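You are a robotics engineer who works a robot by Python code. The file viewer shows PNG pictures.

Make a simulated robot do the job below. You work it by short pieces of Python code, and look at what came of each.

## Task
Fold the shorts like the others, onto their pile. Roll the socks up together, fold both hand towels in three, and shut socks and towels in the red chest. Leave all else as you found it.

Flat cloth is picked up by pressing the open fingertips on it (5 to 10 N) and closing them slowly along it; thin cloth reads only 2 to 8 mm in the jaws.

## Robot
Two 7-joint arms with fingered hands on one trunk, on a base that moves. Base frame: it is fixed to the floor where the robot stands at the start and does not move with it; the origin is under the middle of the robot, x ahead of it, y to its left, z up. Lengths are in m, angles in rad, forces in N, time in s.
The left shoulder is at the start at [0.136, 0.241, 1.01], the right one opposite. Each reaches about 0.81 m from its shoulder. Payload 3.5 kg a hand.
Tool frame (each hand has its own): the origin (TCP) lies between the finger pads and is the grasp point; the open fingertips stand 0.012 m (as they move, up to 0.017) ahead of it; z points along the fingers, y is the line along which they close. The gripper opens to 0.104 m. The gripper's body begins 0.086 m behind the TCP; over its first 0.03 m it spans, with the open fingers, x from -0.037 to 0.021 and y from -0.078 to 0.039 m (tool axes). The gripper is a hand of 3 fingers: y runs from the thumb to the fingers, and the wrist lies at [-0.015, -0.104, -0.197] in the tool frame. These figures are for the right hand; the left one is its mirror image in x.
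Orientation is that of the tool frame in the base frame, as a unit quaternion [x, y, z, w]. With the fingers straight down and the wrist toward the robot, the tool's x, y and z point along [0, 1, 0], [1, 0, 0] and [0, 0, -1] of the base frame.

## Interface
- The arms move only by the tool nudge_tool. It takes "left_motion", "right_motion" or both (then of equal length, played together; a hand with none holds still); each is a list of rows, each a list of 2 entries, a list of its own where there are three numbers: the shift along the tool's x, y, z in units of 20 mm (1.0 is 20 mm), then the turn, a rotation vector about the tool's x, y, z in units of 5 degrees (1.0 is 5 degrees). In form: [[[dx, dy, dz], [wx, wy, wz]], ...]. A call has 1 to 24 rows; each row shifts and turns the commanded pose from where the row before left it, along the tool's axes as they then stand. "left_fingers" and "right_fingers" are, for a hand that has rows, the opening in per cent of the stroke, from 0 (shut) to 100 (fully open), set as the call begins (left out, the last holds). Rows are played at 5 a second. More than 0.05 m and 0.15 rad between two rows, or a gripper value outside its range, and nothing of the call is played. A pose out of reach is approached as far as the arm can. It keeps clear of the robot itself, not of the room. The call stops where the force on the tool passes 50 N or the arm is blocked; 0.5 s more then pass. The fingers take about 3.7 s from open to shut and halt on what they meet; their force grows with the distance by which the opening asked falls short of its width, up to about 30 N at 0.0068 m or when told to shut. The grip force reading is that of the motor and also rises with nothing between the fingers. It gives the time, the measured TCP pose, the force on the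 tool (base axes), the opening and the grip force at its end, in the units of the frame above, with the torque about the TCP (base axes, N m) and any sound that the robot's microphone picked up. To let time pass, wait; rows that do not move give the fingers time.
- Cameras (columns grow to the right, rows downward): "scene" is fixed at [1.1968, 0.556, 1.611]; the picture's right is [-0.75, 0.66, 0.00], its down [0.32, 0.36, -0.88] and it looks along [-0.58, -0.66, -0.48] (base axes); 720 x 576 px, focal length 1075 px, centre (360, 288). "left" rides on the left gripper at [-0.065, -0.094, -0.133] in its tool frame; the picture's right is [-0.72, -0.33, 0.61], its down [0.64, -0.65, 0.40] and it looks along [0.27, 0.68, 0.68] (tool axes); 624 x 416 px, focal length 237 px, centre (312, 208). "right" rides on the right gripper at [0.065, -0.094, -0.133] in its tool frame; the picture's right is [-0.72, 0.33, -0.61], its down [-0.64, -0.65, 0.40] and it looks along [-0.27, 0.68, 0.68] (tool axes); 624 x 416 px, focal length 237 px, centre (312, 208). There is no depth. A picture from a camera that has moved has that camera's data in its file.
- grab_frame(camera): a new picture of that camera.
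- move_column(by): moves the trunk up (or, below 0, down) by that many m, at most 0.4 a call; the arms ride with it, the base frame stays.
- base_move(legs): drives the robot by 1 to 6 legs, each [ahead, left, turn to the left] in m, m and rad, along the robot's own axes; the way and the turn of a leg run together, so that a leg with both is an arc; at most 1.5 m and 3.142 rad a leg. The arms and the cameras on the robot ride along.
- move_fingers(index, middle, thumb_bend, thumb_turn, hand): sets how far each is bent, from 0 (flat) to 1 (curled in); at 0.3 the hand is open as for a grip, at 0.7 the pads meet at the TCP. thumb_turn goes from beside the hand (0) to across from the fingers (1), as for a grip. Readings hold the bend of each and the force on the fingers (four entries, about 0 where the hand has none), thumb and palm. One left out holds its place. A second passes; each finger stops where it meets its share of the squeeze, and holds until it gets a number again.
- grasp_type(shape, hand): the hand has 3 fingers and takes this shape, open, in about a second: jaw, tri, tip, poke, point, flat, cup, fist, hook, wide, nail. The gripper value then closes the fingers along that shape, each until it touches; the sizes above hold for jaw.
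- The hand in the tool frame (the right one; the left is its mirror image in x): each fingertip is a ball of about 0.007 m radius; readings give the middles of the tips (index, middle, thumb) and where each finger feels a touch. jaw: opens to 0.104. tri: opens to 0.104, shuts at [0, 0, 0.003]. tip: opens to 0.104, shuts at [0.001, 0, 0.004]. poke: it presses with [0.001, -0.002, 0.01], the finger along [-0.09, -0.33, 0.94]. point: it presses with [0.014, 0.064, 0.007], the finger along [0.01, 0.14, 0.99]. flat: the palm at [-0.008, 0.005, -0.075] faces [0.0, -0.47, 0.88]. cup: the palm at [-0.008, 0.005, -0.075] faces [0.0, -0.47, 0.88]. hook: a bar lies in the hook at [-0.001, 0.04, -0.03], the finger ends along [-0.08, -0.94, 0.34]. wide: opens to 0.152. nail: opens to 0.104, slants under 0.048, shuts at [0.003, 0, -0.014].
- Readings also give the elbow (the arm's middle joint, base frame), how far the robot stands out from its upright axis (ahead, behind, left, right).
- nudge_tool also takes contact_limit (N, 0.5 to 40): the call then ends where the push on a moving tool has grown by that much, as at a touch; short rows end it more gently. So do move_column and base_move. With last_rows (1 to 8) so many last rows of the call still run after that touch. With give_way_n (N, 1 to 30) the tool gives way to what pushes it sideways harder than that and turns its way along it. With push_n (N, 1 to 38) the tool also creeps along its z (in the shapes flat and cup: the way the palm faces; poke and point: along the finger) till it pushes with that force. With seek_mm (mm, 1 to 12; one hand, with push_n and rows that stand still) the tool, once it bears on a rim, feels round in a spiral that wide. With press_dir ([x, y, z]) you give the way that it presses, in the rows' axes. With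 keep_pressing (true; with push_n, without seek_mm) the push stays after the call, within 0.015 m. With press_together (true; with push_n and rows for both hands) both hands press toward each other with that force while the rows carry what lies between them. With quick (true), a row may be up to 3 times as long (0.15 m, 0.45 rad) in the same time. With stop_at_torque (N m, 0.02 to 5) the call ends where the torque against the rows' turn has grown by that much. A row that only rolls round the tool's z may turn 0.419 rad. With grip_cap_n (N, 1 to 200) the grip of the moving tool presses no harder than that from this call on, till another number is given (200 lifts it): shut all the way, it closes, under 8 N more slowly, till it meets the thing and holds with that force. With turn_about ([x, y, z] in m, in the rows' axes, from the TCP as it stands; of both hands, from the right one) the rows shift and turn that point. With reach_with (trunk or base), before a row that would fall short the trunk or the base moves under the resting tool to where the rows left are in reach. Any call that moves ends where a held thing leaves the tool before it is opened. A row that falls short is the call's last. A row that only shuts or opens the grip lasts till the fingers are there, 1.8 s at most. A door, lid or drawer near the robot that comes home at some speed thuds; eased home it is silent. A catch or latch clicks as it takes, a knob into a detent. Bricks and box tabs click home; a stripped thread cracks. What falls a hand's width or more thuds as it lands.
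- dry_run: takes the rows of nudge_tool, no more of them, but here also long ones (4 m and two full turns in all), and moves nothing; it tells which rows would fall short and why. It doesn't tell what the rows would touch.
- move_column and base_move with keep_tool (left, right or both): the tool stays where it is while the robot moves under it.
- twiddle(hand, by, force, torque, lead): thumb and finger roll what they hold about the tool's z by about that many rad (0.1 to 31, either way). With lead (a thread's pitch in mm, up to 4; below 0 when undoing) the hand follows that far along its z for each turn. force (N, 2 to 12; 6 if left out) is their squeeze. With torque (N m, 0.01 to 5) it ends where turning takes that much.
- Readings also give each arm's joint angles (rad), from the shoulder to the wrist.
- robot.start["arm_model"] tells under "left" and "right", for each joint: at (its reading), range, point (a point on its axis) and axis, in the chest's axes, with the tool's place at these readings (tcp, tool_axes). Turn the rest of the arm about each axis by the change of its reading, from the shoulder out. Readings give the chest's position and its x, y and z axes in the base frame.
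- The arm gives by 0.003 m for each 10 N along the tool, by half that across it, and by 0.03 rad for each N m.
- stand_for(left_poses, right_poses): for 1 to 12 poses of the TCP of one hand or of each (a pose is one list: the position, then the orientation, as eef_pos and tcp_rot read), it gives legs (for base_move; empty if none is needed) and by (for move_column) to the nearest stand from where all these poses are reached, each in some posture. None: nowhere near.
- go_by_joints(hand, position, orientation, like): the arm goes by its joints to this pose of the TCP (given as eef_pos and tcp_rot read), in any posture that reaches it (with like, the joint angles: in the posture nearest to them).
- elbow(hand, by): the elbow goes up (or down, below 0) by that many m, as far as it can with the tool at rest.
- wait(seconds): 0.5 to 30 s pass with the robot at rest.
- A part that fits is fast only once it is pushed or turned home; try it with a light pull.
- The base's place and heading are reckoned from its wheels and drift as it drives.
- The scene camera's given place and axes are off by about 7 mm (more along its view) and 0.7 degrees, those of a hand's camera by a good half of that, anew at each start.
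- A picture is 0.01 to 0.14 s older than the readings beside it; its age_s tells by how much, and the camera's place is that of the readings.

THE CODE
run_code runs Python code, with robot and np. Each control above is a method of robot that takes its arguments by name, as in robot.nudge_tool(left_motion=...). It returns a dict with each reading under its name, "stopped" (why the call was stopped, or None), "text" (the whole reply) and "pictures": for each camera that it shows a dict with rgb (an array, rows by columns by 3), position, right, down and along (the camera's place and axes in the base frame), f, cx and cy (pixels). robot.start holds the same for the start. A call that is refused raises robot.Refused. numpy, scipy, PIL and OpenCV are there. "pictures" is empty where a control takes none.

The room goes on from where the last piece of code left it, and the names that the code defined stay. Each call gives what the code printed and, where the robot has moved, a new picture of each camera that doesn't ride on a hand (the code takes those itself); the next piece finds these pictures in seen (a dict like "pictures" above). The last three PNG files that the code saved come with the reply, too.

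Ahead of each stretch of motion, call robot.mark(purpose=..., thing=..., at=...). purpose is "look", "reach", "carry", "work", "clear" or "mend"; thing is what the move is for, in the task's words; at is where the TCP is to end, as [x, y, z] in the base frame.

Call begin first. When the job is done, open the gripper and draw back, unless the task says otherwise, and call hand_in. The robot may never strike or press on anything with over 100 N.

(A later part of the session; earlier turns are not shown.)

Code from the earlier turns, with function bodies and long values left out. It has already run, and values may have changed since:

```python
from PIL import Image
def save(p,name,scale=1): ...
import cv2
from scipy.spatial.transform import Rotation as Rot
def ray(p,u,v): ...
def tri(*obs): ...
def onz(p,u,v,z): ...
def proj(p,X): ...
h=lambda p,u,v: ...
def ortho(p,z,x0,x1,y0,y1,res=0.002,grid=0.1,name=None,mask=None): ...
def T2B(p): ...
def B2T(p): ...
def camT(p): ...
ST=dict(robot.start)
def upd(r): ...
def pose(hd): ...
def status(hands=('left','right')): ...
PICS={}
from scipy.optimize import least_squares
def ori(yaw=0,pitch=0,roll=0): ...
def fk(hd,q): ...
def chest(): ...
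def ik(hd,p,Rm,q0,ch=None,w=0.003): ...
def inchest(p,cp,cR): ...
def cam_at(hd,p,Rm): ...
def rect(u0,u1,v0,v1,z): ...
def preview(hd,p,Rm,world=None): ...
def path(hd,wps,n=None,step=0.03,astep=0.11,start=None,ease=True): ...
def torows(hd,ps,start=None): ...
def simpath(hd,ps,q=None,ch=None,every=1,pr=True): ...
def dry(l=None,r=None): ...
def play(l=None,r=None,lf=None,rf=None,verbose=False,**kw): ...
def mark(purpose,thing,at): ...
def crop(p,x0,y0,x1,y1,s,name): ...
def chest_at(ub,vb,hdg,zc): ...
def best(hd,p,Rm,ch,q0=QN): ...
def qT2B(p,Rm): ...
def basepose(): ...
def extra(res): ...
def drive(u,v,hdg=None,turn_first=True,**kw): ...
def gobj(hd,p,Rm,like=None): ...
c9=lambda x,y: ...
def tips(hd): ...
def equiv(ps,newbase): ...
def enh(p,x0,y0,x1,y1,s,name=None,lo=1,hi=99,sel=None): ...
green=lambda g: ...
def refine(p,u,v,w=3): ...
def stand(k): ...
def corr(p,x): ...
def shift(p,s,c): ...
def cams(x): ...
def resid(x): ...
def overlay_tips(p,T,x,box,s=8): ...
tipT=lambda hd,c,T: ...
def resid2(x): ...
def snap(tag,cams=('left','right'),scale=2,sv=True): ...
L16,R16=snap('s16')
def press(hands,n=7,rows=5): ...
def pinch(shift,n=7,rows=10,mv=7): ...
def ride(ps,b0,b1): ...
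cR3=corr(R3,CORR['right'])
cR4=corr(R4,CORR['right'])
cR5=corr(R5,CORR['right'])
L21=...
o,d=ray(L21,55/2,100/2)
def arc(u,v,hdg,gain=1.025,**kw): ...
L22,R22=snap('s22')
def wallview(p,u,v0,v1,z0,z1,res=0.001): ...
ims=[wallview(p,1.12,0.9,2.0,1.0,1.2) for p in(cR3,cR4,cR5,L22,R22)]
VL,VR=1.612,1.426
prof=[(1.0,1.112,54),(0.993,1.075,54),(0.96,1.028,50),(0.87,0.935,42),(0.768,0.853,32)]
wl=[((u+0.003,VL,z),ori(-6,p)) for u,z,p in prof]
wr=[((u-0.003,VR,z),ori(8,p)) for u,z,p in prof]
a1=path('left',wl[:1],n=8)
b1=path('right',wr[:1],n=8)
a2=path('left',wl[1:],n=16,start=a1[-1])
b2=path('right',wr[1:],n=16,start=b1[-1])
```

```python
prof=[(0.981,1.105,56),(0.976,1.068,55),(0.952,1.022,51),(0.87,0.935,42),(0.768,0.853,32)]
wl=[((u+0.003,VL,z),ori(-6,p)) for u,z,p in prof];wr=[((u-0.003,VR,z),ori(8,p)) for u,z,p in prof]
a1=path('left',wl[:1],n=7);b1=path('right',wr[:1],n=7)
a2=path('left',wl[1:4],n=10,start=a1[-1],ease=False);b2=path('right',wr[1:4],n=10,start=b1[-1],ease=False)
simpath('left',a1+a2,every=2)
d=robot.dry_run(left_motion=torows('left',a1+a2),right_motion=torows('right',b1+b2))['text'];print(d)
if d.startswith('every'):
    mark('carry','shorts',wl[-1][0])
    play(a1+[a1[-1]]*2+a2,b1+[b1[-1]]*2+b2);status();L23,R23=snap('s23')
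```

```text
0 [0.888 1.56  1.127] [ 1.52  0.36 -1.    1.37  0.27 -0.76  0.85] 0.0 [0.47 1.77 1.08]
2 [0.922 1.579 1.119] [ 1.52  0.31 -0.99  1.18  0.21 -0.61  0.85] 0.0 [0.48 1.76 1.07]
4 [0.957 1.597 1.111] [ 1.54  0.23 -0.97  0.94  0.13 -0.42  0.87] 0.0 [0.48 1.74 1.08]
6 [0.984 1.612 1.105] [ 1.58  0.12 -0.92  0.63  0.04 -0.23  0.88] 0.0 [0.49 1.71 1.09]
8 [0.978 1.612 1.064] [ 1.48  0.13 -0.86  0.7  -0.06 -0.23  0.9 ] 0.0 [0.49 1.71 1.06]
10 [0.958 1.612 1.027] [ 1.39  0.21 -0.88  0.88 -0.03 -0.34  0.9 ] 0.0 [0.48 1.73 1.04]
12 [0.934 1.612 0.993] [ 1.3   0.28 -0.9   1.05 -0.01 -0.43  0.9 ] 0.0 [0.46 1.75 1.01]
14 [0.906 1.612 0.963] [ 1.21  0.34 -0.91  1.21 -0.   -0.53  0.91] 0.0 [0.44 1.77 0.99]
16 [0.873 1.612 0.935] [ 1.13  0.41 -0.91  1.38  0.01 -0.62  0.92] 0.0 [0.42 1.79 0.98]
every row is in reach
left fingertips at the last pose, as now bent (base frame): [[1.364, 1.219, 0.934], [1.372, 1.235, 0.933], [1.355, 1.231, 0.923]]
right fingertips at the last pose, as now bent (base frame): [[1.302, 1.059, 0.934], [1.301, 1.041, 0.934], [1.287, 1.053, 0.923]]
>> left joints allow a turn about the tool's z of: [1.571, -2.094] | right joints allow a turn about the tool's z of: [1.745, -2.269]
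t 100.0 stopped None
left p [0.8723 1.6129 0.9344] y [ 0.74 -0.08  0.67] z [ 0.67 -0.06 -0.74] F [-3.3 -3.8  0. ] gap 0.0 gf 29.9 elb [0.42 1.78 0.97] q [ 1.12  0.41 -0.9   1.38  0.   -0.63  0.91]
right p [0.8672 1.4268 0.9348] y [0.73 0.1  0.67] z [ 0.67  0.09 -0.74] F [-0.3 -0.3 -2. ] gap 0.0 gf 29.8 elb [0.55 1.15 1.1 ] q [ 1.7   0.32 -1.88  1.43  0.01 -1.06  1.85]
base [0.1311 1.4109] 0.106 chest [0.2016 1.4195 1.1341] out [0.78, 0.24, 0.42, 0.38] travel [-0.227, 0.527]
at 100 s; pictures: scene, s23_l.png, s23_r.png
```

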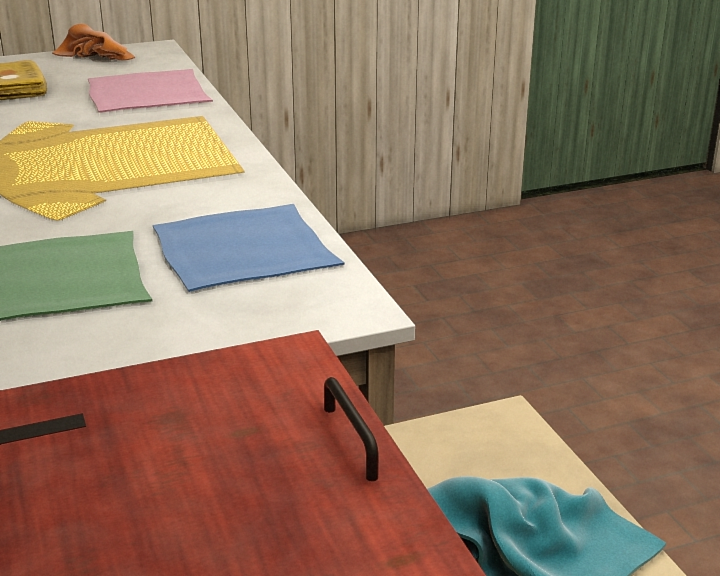

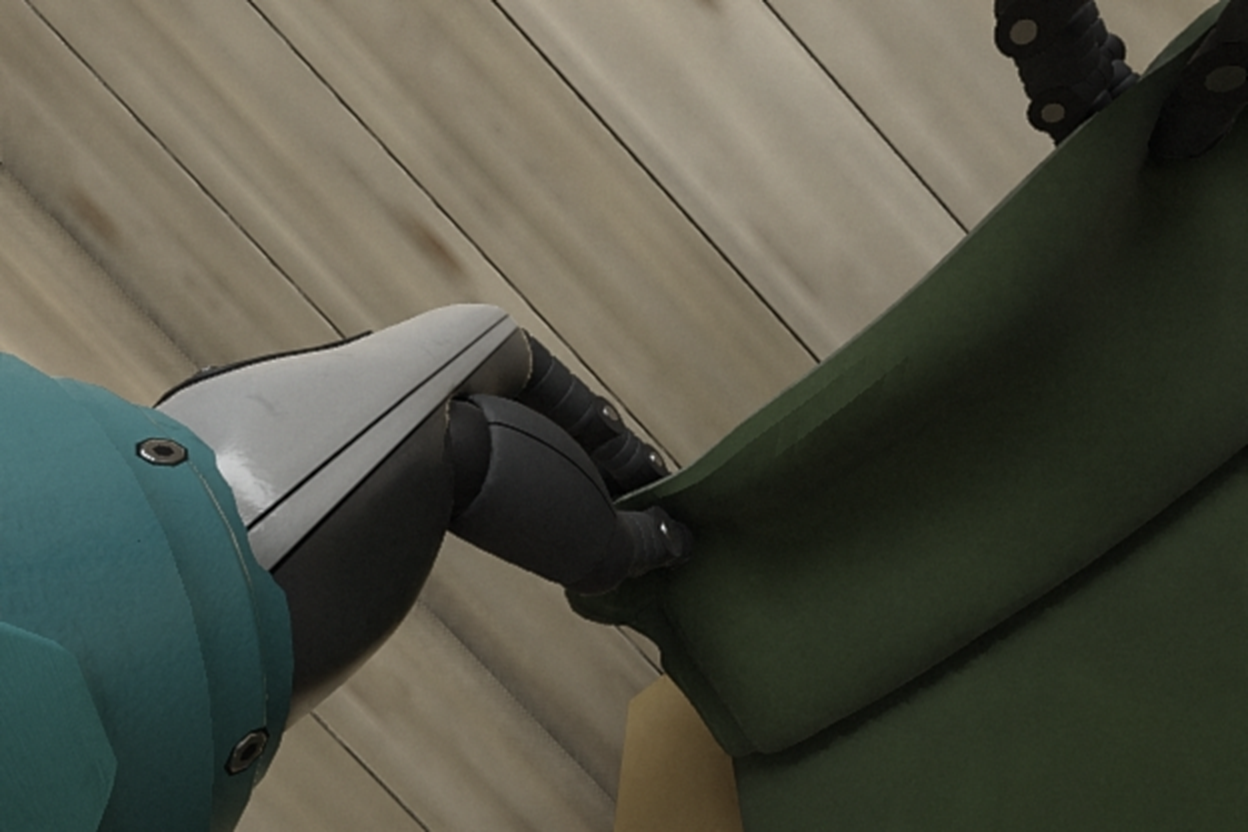

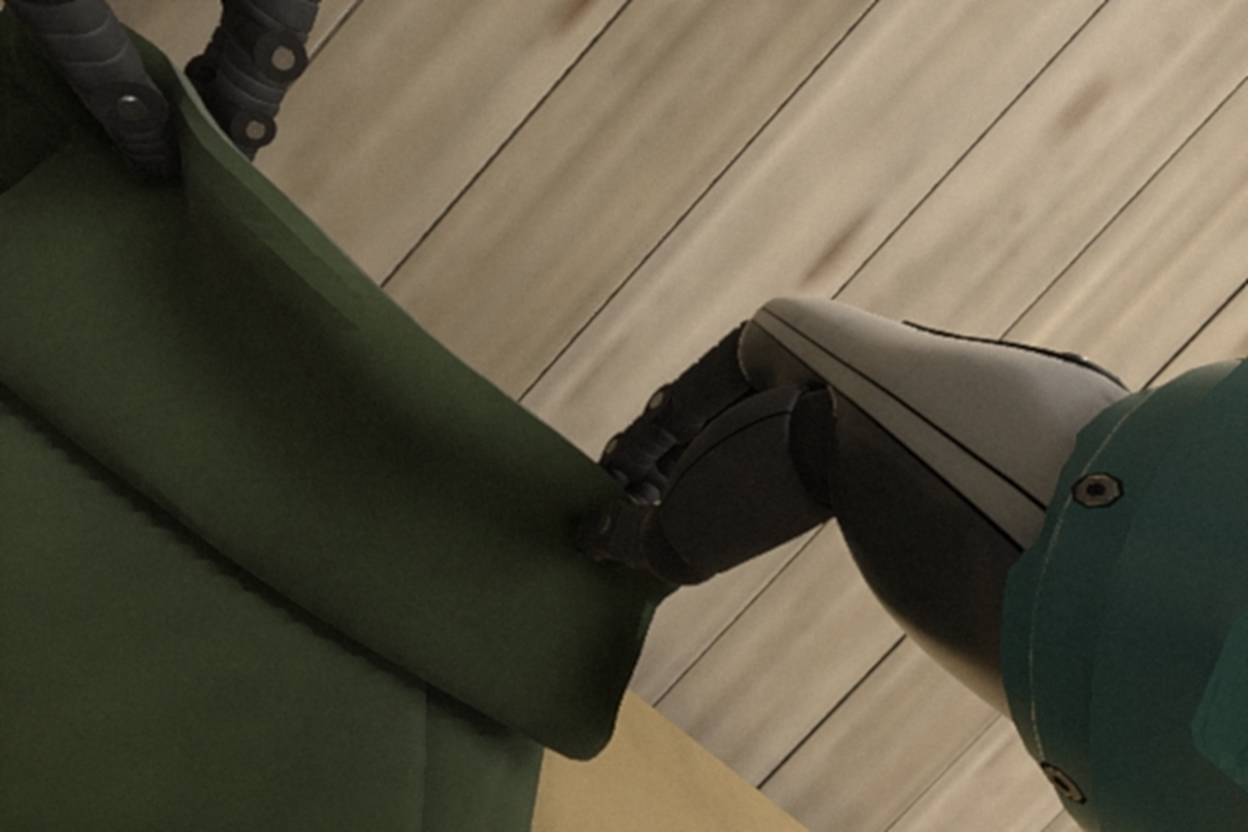

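```python
a=ortho(L23,0.83,0.65,1.1,1.25,1.8,0.001,grid=0.05);b=ortho(R23,0.83,0.65,1.1,1.25,1.8,0.001,grid=0.05)
Image.fromarray(np.hstack([a,b])).save('o.png')
a3=path('left',[((0.815,VL,0.885),ori(-4,37)),((0.768,VL,0.853),ori(-2,32))],n=8);b3=path('right',[((0.81,VR,0.885),ori(7,37)),((0.762,VR,0.853),ori(6,32))],n=8)
simpath('left',a3,every=2)
def swivel(hd,q,dz,ch=None):
    cp,cR=ch if ch is not None else chest()
    p,Rm,pts=fk(hd,q);ez=(cp+cR@pts[3])[2]+dz
    def f(x):
        a,b,pt=fk(hd,x);return np.r_[a-p,0.2*Rot.from_matrix(b@Rm.T).as_rotvec(),(cp+cR@pt[3])[2]-ez]
    return least_squares(f,q).x
simpath('left',a3,q=swivel('left',np.array(ST['left_joint angles']),-0.025),every=2);
```

```text
0 [0.865 1.613 0.927] [ 1.1   0.42 -0.9   1.41 -0.01 -0.65  0.92] 0.0 [0.42 1.79 0.97]
2 [0.837 1.612 0.902] [ 1.02  0.46 -0.9   1.52 -0.04 -0.73  0.94] 0.0 [0.4  1.8  0.95]
4 [0.808 1.612 0.879] [ 0.95  0.49 -0.9   1.63 -0.06 -0.8   0.96] 0.0 [0.38 1.8  0.94]
6 [0.777 1.612 0.858] [ 0.88  0.52 -0.9   1.73 -0.07 -0.9   0.98] 0.0 [0.37 1.81 0.93]
7 [0.768 1.612 0.853] [ 0.87  0.53 -0.9   1.76 -0.07 -0.92  0.98] 0.0 [0.36 1.81 0.93]
0 [0.865 1.613 0.927] [ 0.99  0.32 -0.69  1.41  0.02 -0.65  0.67] 0.0 [0.41 1.76 0.94]
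2 [0.837 1.612 0.902] [ 0.91  0.35 -0.68  1.52 -0.01 -0.72  0.7 ] 0.0 [0.39 1.77 0.93]
4 [0.808 1.612 0.879] [ 0.82  0.38 -0.68  1.63 -0.04 -0.8   0.72] 0.0 [0.37 1.77 0.91]
6 [0.777 1.612 0.858] [ 0.74  0.4  -0.68  1.73 -0.06 -0.89  0.74] 0.0 [0.35 1.78 0.9 ]
7 [0.768 1.612 0.853] [ 0.72  0.41 -0.68  1.76 -0.07 -0.91  0.74] 0.0 [0.35 1.78 0.9 ]
at 100 s; pictures: o.png
```

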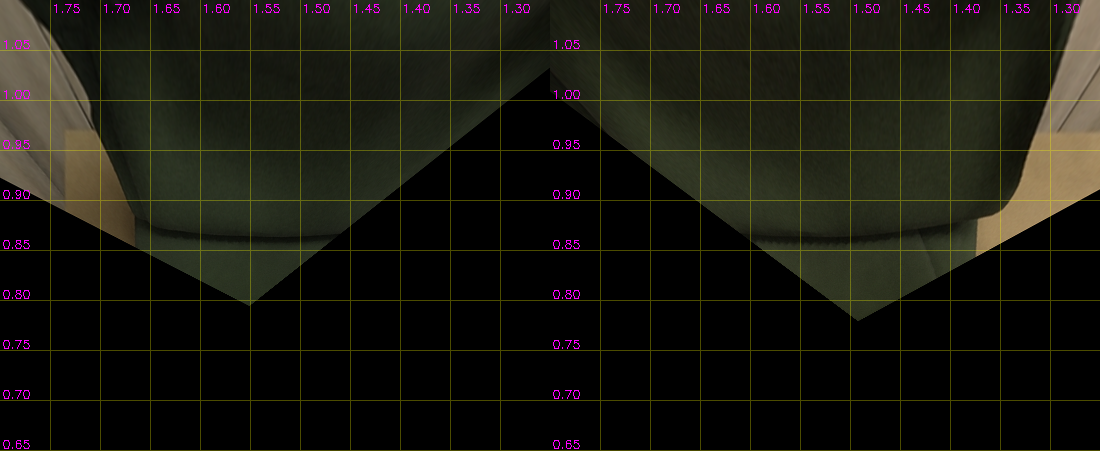

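```python
res=upd(robot.elbow(hand='left',by=-0.018));extra(res);status(('left',))
a3=path('left',[((0.815,VL+0.002,0.885),ori(-4,35)),((0.767,VL+0.003,0.853),ori(-2,29))],n=8);b3=path('right',[((0.81,VR+0.003,0.885),ori(7,35)),((0.761,VR+0.004,0.853),ori(6,29))],n=8)
simpath('left',a3,every=7)
play(a3,b3);status();L24,R24=snap('s24')
a=ortho(L24,0.835,0.65,1.1,1.25,1.8,0.001,grid=0.05);b=ortho(R24,0.835,0.65,1.1,1.25,1.8,0.001,grid=0.05)
Image.fromarray(np.hstack([a,b])).save('o.png')
```

```text
t 101.3 stopped None
left p [0.8726 1.613  0.9353] y [ 0.74 -0.08  0.67] z [ 0.66 -0.07 -0.74] F [-2.6 -3.4 -0.8] gap 0.0 gf 29.7 elb [0.42 1.78 0.96] q [ 1.09  0.38 -0.82  1.38  0.02 -0.63  0.82]
base [0.1311 1.4109] 0.106 chest [0.2016 1.4195 1.1336] out [0.78, 0.24, 0.41, 0.38] travel [-0.227, 0.527]
0 [0.865 1.613 0.928] [ 1.07  0.39 -0.83  1.41  0.02 -0.65  0.82] 0.0 [0.42 1.78 0.96]
7 [0.767 1.615 0.853] [ 0.85  0.51 -0.84  1.75  0.02 -0.96  0.88] 0.0 [0.36 1.81 0.92]
>> left joints allow a turn about the tool's z of: [0.873, -3.142] | right joints allow a turn about the tool's z of: [2.269, -6.283]
t 103.5 stopped None
left p [0.7673 1.6145 0.8555] y [ 0.87 -0.03  0.49] z [ 0.49 -0.02 -0.87] F [ 0.8 -2.2  4.6] gap 0.0 gf 30.0 elb [0.36 1.8  0.92] q [ 0.84  0.5  -0.82  1.76  0.02 -0.96  0.86]
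right p [0.7614 1.4294 0.8547] y [0.87 0.1  0.48] z [ 0.48  0.05 -0.88] F [2.1 0.  3. ] gap 0.0 gf 30.0 elb [0.54 1.14 1.08] q [ 1.62  0.35 -1.91  1.73  0.16 -1.31  1.85]
base [0.1312 1.411 ] 0.106 chest [0.2018 1.4195 1.1333] out [0.68, 0.24, 0.44, 0.38] travel [-0.227, 0.527]
at 104 s; pictures: scene, s24_l.png, s24_r.png, o.png
```

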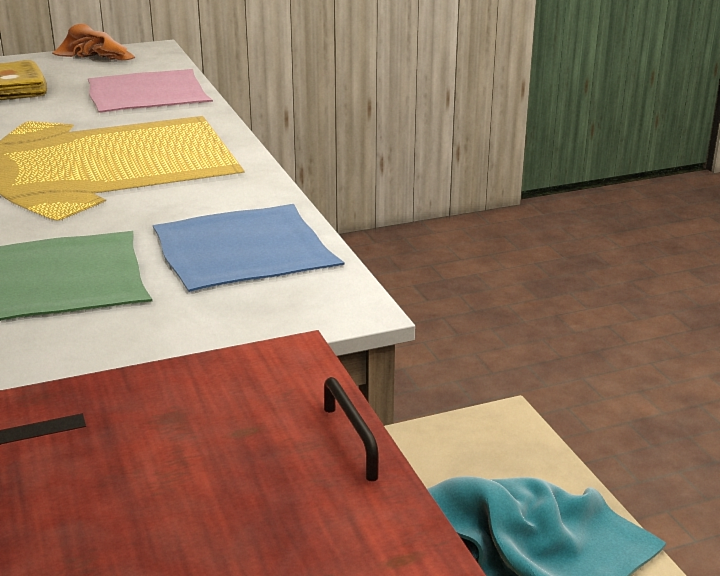

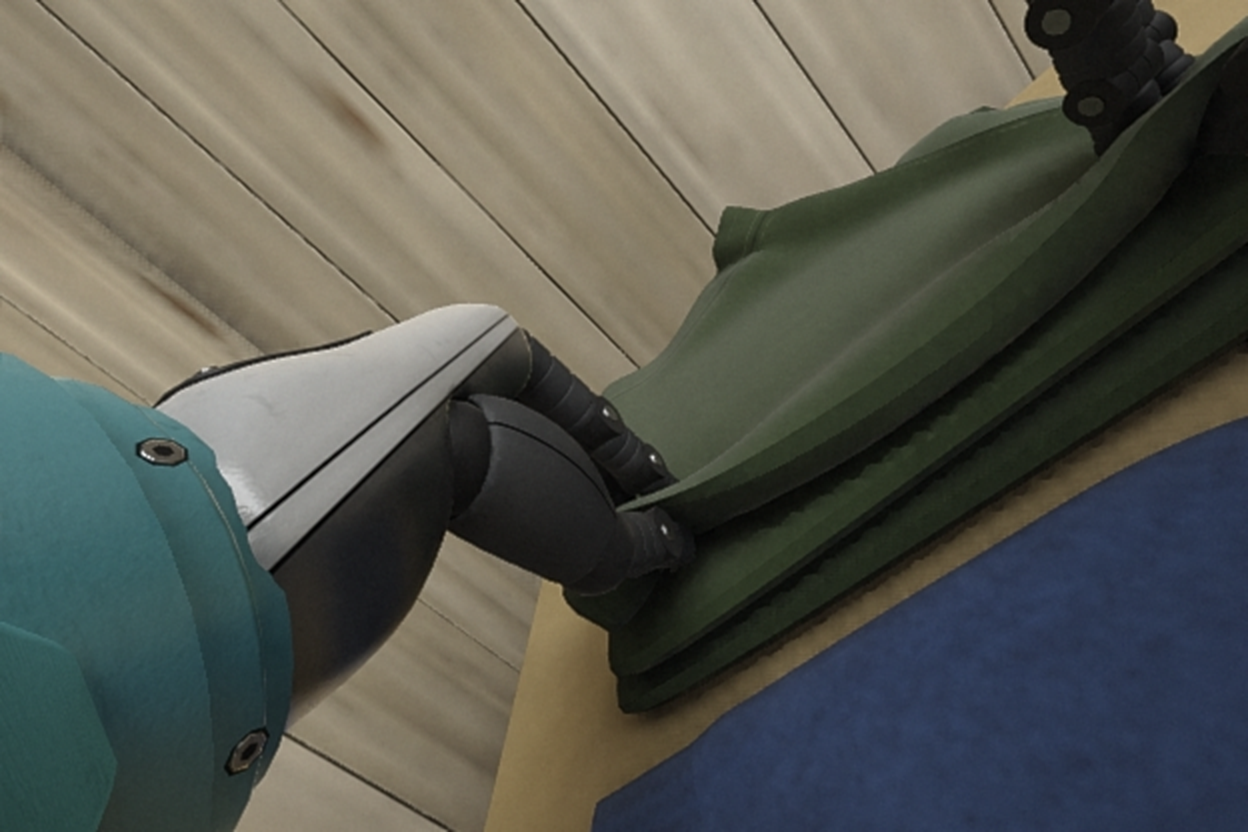

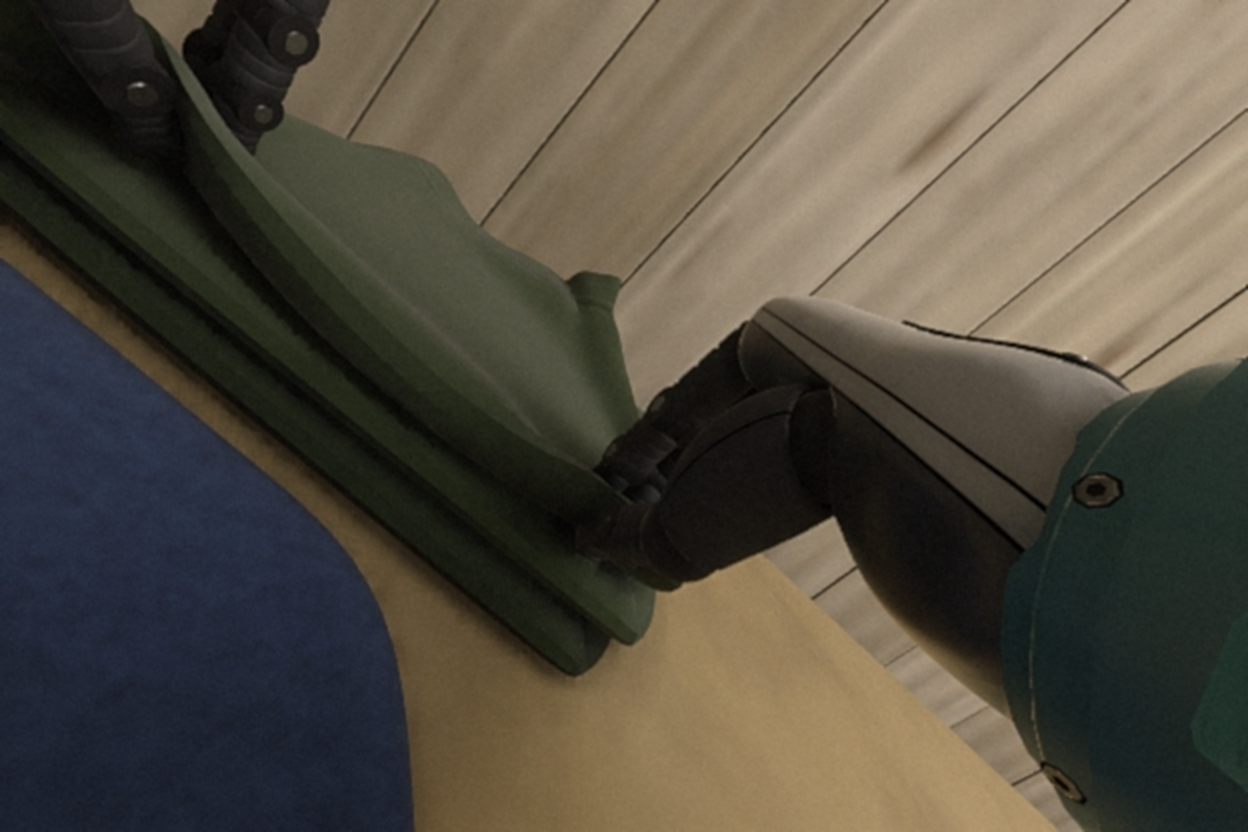

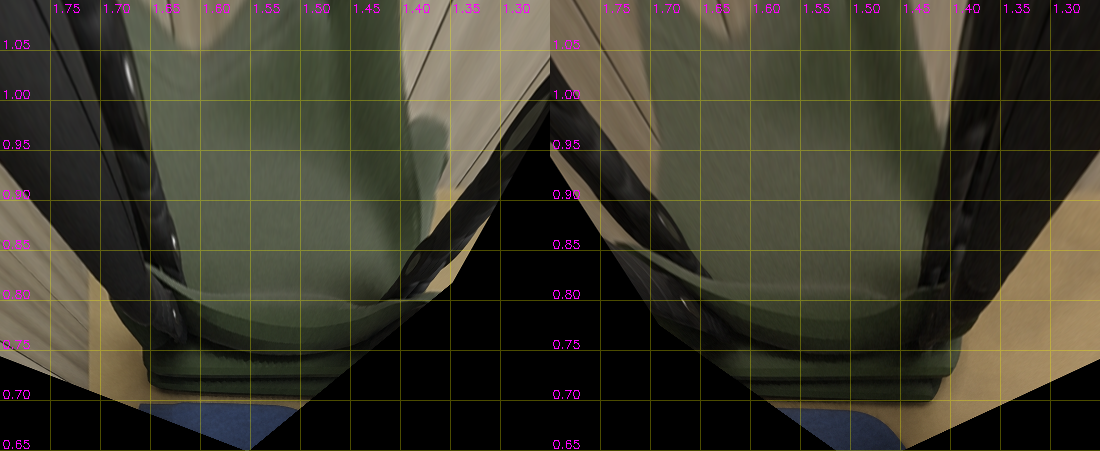

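```python
print('waist tab',tri(h(L24,724,207),h(R24,580,271)),tri(h(L24,726,207),h(R24,622,280)),tri(h(L24,715,262),h(R24,568,283)))
print('pile near R lower',onz(R24,577/2,676/2,0.802),'upper',onz(R24,632/2,643/2,0.818))
print('pile near L lower',onz(L24,622/2,712/2,0.802),'upper',onz(L24,615/2,672/2,0.818))
Image.fromarray(np.vstack([enh(L24,250,0,624,300,3,sel=green,lo=0.2),enh(R24,0,0,374,300,3,sel=green,lo=0.2)])).save('c1.png')
```

```text
waist tab (array([0.8833, 1.5083, 0.8986]), [0.0065, 0.0065]) (array([0.9785, 1.4899, 0.897 ]), [0.0014, 0.0014]) (array([0.9832, 1.5189, 0.8695]), [0.0025, 0.0025])
pile near R lower [0.7372 1.3967 0.802 ] upper [0.7511 1.3847 0.818 ]
pile near L lower [0.7534 1.6831 0.802 ] upper [0.7549 1.6714 0.818 ]
at 104 s; pictures: c1.png
```

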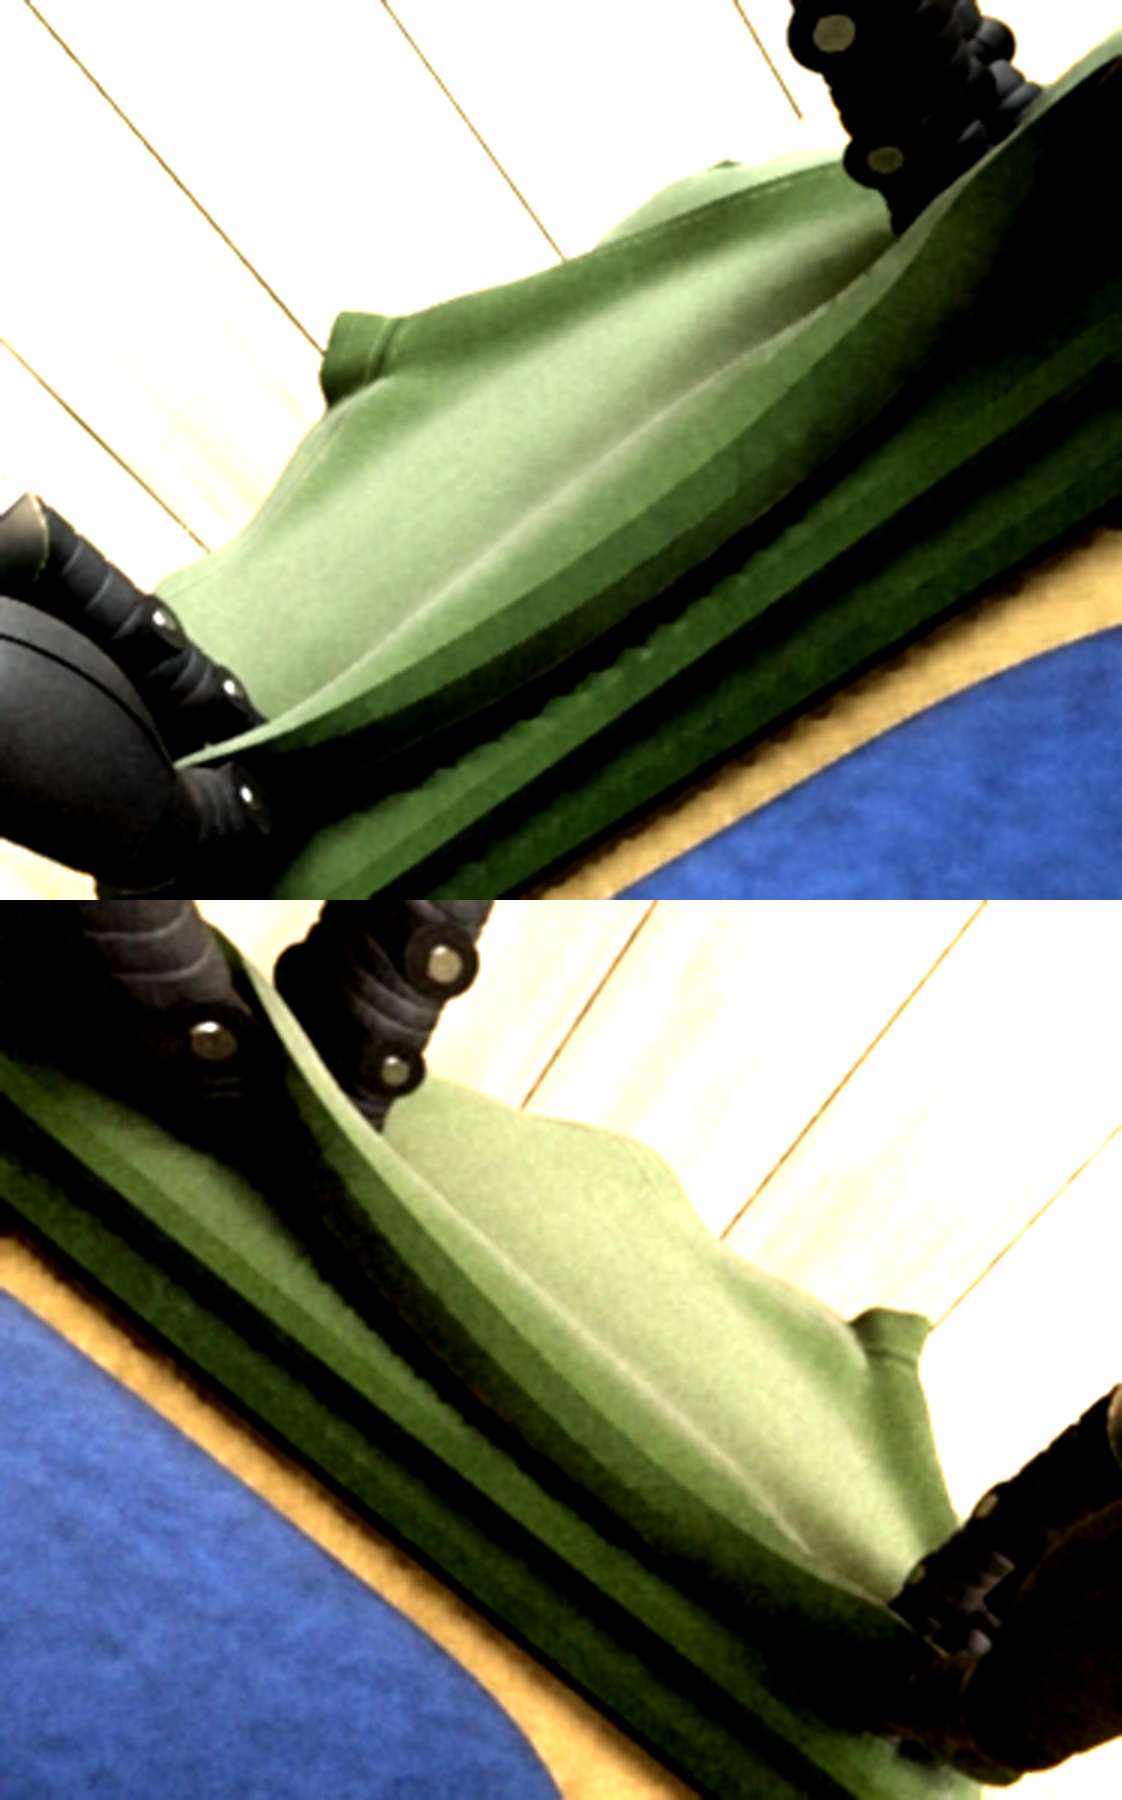

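```python
print('tab before',tri(h(L16,698,193),h(R16,630,313)))
pL,RL=pose('left');pR,RR_=pose('right')
a=path('left',[(pL+[-0.02,0.002,0.006],ori(-2,29))],n=4,ease=False);b=path('right',[(pR+[-0.02,0.001,0.006],ori(6,29))],n=4,ease=False)
play(a,b);status()
print('tab now',[x for x in snap('s25')] and '')
L25,R25=PICS['s25_l'],PICS['s25_r']
pL,RL=pose('left');pR,RR_=pose('right')
a=[(pL,RL)]*3+path('left',[(pL+[-0.012,0,0.035],ori(-2,24)),((0.76,1.60,0.98),ori(-10,5)),((0.76,1.57,1.04),ori(-15,0))],n=13)
b=[(pR,RR_)]*3+path('right',[(pR+[-0.012,0,0.035],ori(6,24)),((0.73,1.39,0.98),ori(12,5)),((0.72,1.33,1.04),ori(20,0))],n=13)
simpath('left',a,every=3);simpath('right',b,every=5);dry(a,b)
```

```text
tab before (array([0.8482, 0.7441, 0.8335]), [0.0004, 0.0004])
>> left joints allow a turn about the tool's z of: [3.84, -3.142] | right joints allow a turn about the tool's z of: [1.92, -6.283]
t 104.9 stopped None
left p [0.7469 1.6167 0.8598] y [ 0.88 -0.03  0.48] z [ 0.48 -0.02 -0.88] F [-0.8 -3.1  1.8] gap 0.0 gf 29.8 elb [0.35 1.81 0.92] q [ 0.81  0.54 -0.81  1.86  0.02 -1.02  0.86]
right p [0.7409 1.4308 0.8591] y [0.87 0.09 0.48] z [ 0.48  0.05 -0.88] F [ 0.5 -0.3 -0.6] gap 0.0 gf 29.8 elb [0.54 1.13 1.08] q [ 1.62  0.35 -1.9   1.81  0.15 -1.39  1.85]
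base [0.1311 1.4109] 0.106 chest [0.2018 1.4195 1.1332] out [0.66, 0.24, 0.45, 0.38] travel [-0.227, 0.527]
tab now 
0 [0.747 1.617 0.86 ] [ 0.81  0.54 -0.81  1.85  0.02 -1.02  0.86] 0.0 [0.35 1.81 0.92]
3 [0.744 1.617 0.866] [ 0.82  0.54 -0.8   1.88  0.05 -1.06  0.85] 0.0 [0.35 1.82 0.92]
6 [0.737 1.616 0.912] [ 0.98  0.54 -0.78  1.91  0.32 -1.27  0.73] 0.0 [0.39 1.82 0.95]
9 [0.756 1.606 0.958] [ 1.22  0.44 -0.76  1.7   0.6  -1.44  0.55] 0.0 [0.43 1.8  1.  ]
12 [0.76  1.59  1.006] [ 1.4   0.34 -0.75  1.51  0.75 -1.58  0.44] 0.0 [0.47 1.77 1.05]
15 [0.76 1.57 1.04] [ 1.51  0.26 -0.74  1.39  0.81 -1.65  0.39] 0.0 [0.48 1.75 1.08]
0 [0.741 1.431 0.859] [ 1.62  0.35 -1.9   1.81  0.15 -1.39  1.85] 0.0 [0.54 1.13 1.08]
5 [0.729 1.431 0.898] [ 1.71  0.38 -1.82  1.88  0.37 -1.41  1.75] 0.0 [0.54 1.13 1.11]
10 [0.73  1.387 0.984] [ 1.92  0.54 -1.63  1.8   1.03 -1.29  1.24] 0.0 [0.53 1.08 1.17]
15 [0.72 1.33 1.04] [ 2.01  0.71 -1.54  1.79  1.3  -1.3   0.89] 0.0 [0.5  1.03 1.19]
every row is in reach
left fingertips at the last pose, as now bent (base frame): [[1.241, 1.217, 1.035], [1.251, 1.232, 1.034], [1.231, 1.233, 1.035]]
right fingertips at the last pose, as now bent (base frame): [[1.126, 1.017, 1.036], [1.128, 1.001, 1.034], [1.109, 1.01, 1.036]]
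at 105 s; pictures: scene, s25_l.png, s25_r.png
```

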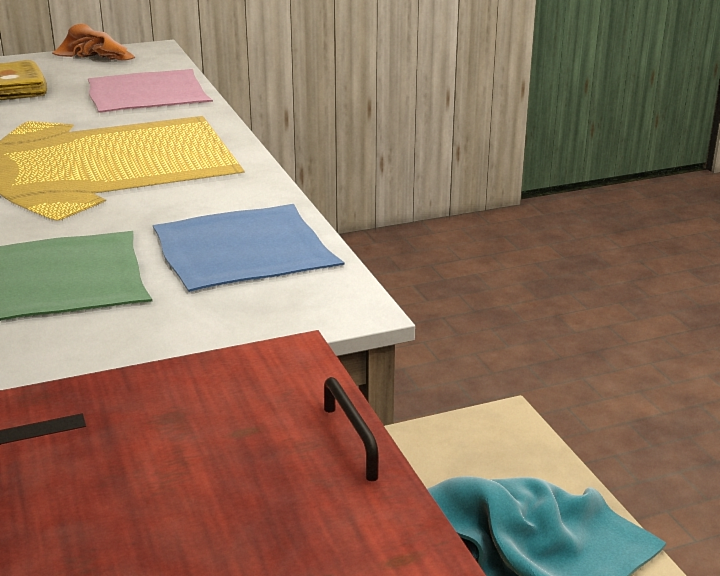

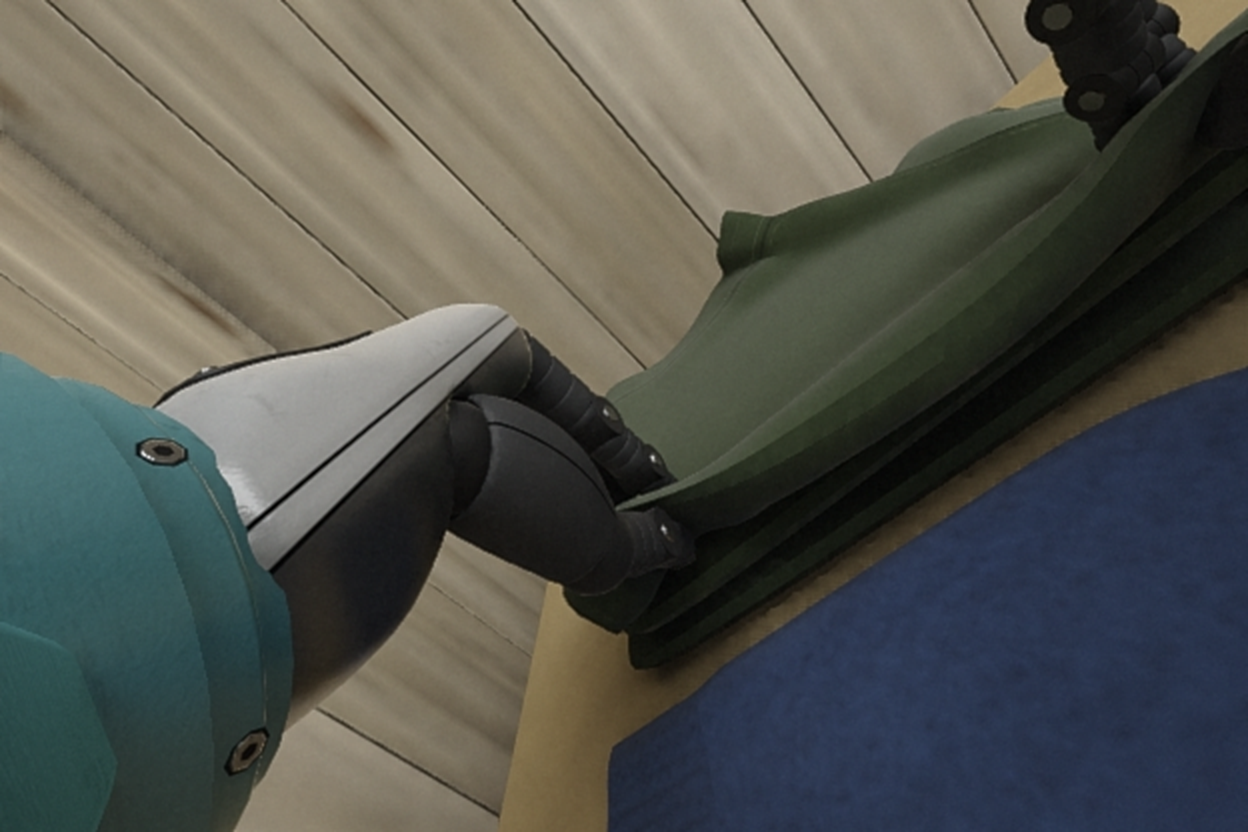

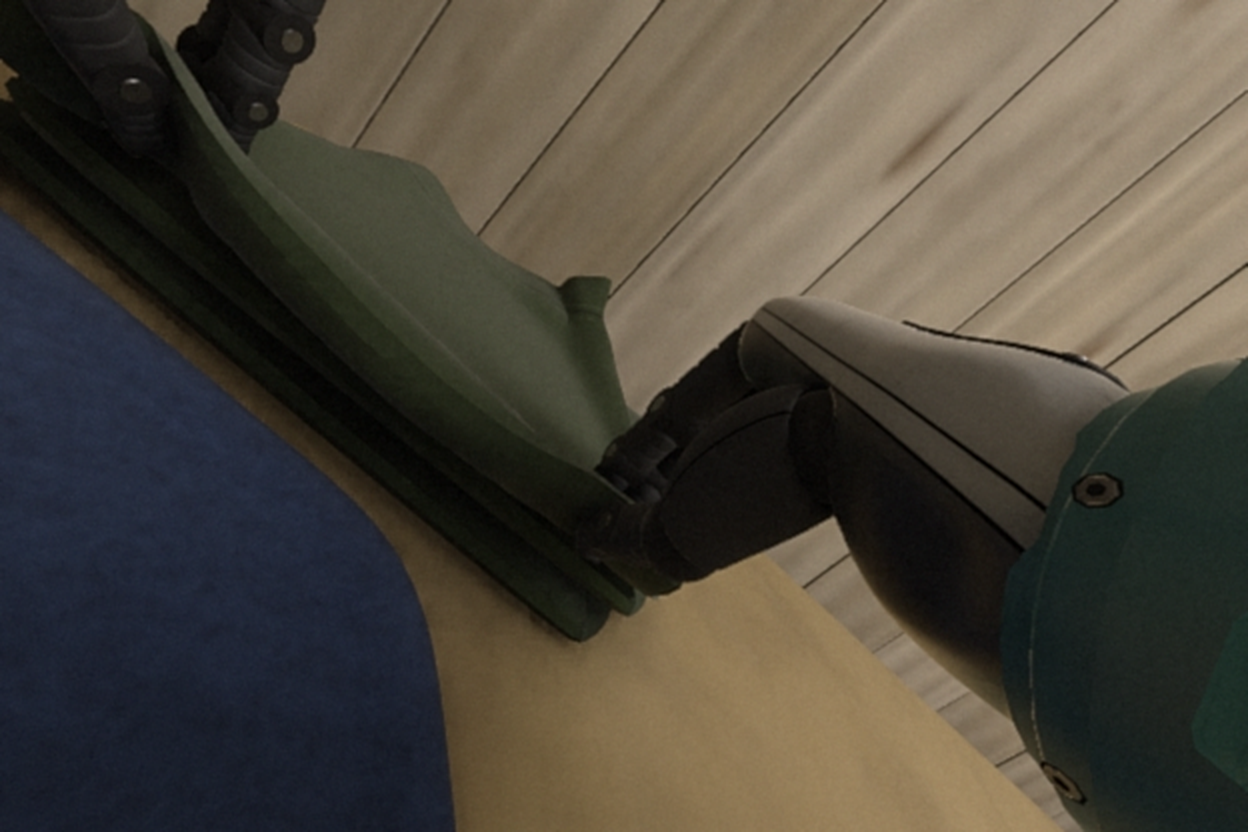

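```python
def gam(p,box,s,g=0.55,top=120):
    x0,y0,x1,y1=box
    a=cv2.GaussianBlur(p['rgb'][y0:y1,x0:x1].astype(np.float32),(0,0),0.5)
    return cv2.resize((np.clip(a/top,0,1)**g*255).astype(np.uint8),None,fx=s,fy=s,interpolation=cv2.INTER_CUBIC)
Image.fromarray(np.vstack([gam(L24,(420,30,560,100),9,1.2,110),gam(L25,(420,30,560,100),9,1.2,110)])).save('c1.png')
print(tri(h(L25,722,211),h(R25,610,279)))
for v in (1.38,1.40,1.43):
    for px in[(895,172),(935,135),(1000,108)]:
        o,d=ray(L25,px[0]/2,px[1]/2);print(v,px,o+d*(v-o[1])/d[1])
```

```text
(array([0.955 , 1.4963, 0.8972]), [0.0002, 0.0002])
1.38 (895, 172) [0.9882 1.38   0.824 ]
1.38 (935, 135) [0.9255 1.38   0.8418]
1.38 (1000, 108) [0.871  1.38   0.8445]
1.4 (895, 172) [0.945  1.4    0.8361]
1.4 (935, 135) [0.8892 1.4    0.852 ]
1.4 (1000, 108) [0.8407 1.4    0.8544]
1.43 (895, 172) [0.8802 1.43   0.8544]
1.43 (935, 135) [0.8348 1.43   0.8673]
1.43 (1000, 108) [0.7952 1.43   0.8692]
at 105 s; pictures: c1.png
```

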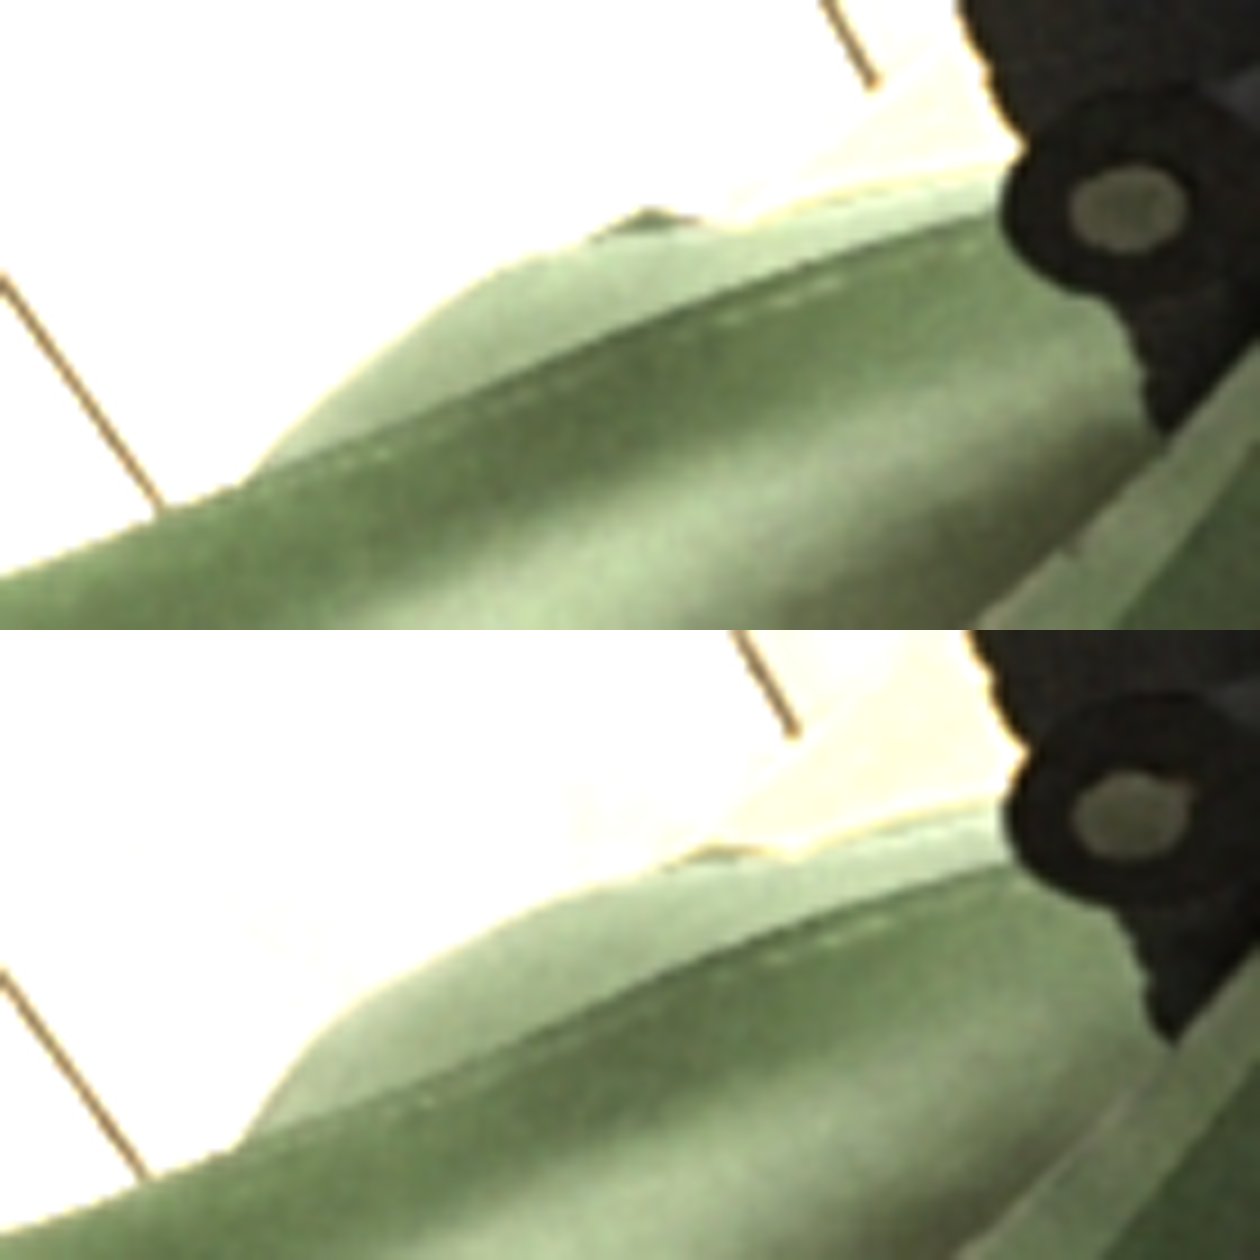

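```python
prof=[(0.79,0.96,28),(0.83,1.085,25),(0.86,1.125,25)]
a=path('left',[((u+0.003,VL+0.003,z),ori(-5,p)) for u,z,p in prof],n=14);b=path('right',[((u-0.003,VR+0.003,z),ori(7,p)) for u,z,p in prof],n=14)
simpath('left',a,every=3)
d=robot.dry_run(left_motion=torows('left',a),right_motion=torows('right',b))['text'];print(d)
if d.startswith('every'):
    mark('mend','shorts',a[-1][0])
    play(a,b);status();L26,R26=snap('s26',sv=False)
    Image.fromarray(np.vstack([gam(L26,(0,0,624,416),2,0.8,130),gam(R26,(0,0,624,416),2,0.8,130)])).save('c1.png')
```

```text
0 [0.751 1.617 0.867] [ 0.83  0.53 -0.8   1.85  0.05 -1.03  0.85] 0.0 [0.36 1.81 0.92]
3 [0.779 1.615 0.926] [ 1.    0.51 -0.79  1.79  0.22 -1.09  0.74] 0.0 [0.39 1.81 0.96]
6 [0.804 1.615 0.994] [ 1.19  0.46 -0.76  1.7   0.39 -1.17  0.64] 0.0 [0.43 1.8  1.  ]
9 [0.824 1.615 1.064] [ 1.39  0.39 -0.74  1.54  0.51 -1.27  0.55] 0.0 [0.46 1.79 1.04]
12 [0.857 1.615 1.119] [ 1.57  0.29 -0.73  1.27  0.58 -1.25  0.44] 0.0 [0.48 1.76 1.09]
13 [0.863 1.615 1.125] [ 1.6   0.27 -0.73  1.22  0.58 -1.24  0.42] 0.0 [0.48 1.75 1.1 ]
every row is in reach
left fingertips at the last pose, as now bent (base frame): [[1.355, 1.224, 1.121], [1.363, 1.24, 1.12], [1.344, 1.237, 1.114]]
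right fingertips at the last pose, as now bent (base frame): [[1.291, 1.063, 1.122], [1.29, 1.047, 1.121], [1.274, 1.06, 1.115]]
>> left joints allow a turn about the tool's z of: [0.873, -1.222] | right joints allow a turn about the tool's z of: [1.047, -1.396]
t 108.2 stopped None
left p [0.863  1.6137 1.1241] y [ 0.9  -0.08  0.42] z [ 0.42 -0.03 -0.91] F [-2.3 -2.2 -0.7] gap 0.0 gf 29.9 elb [0.48 1.75 1.1 ] q [ 1.59  0.27 -0.73  1.23  0.58 -1.23  0.42]
right p [0.8564 1.4283 1.1247] y [0.9  0.11 0.43] z [ 0.42  0.05 -0.91] F [-0.7  0.5 -1.9] gap 0.0 gf 30.0 elb [0.54 1.16 1.22] q [ 2.06  0.28 -1.6   1.28  0.87 -1.14  1.15]
base [0.1311 1.4109] 0.106 chest [0.2015 1.4195 1.1346] out [0.78, 0.24, 0.38, 0.36] travel [-0.227, 0.527]
at 108 s; pictures: scene, c1.png
```

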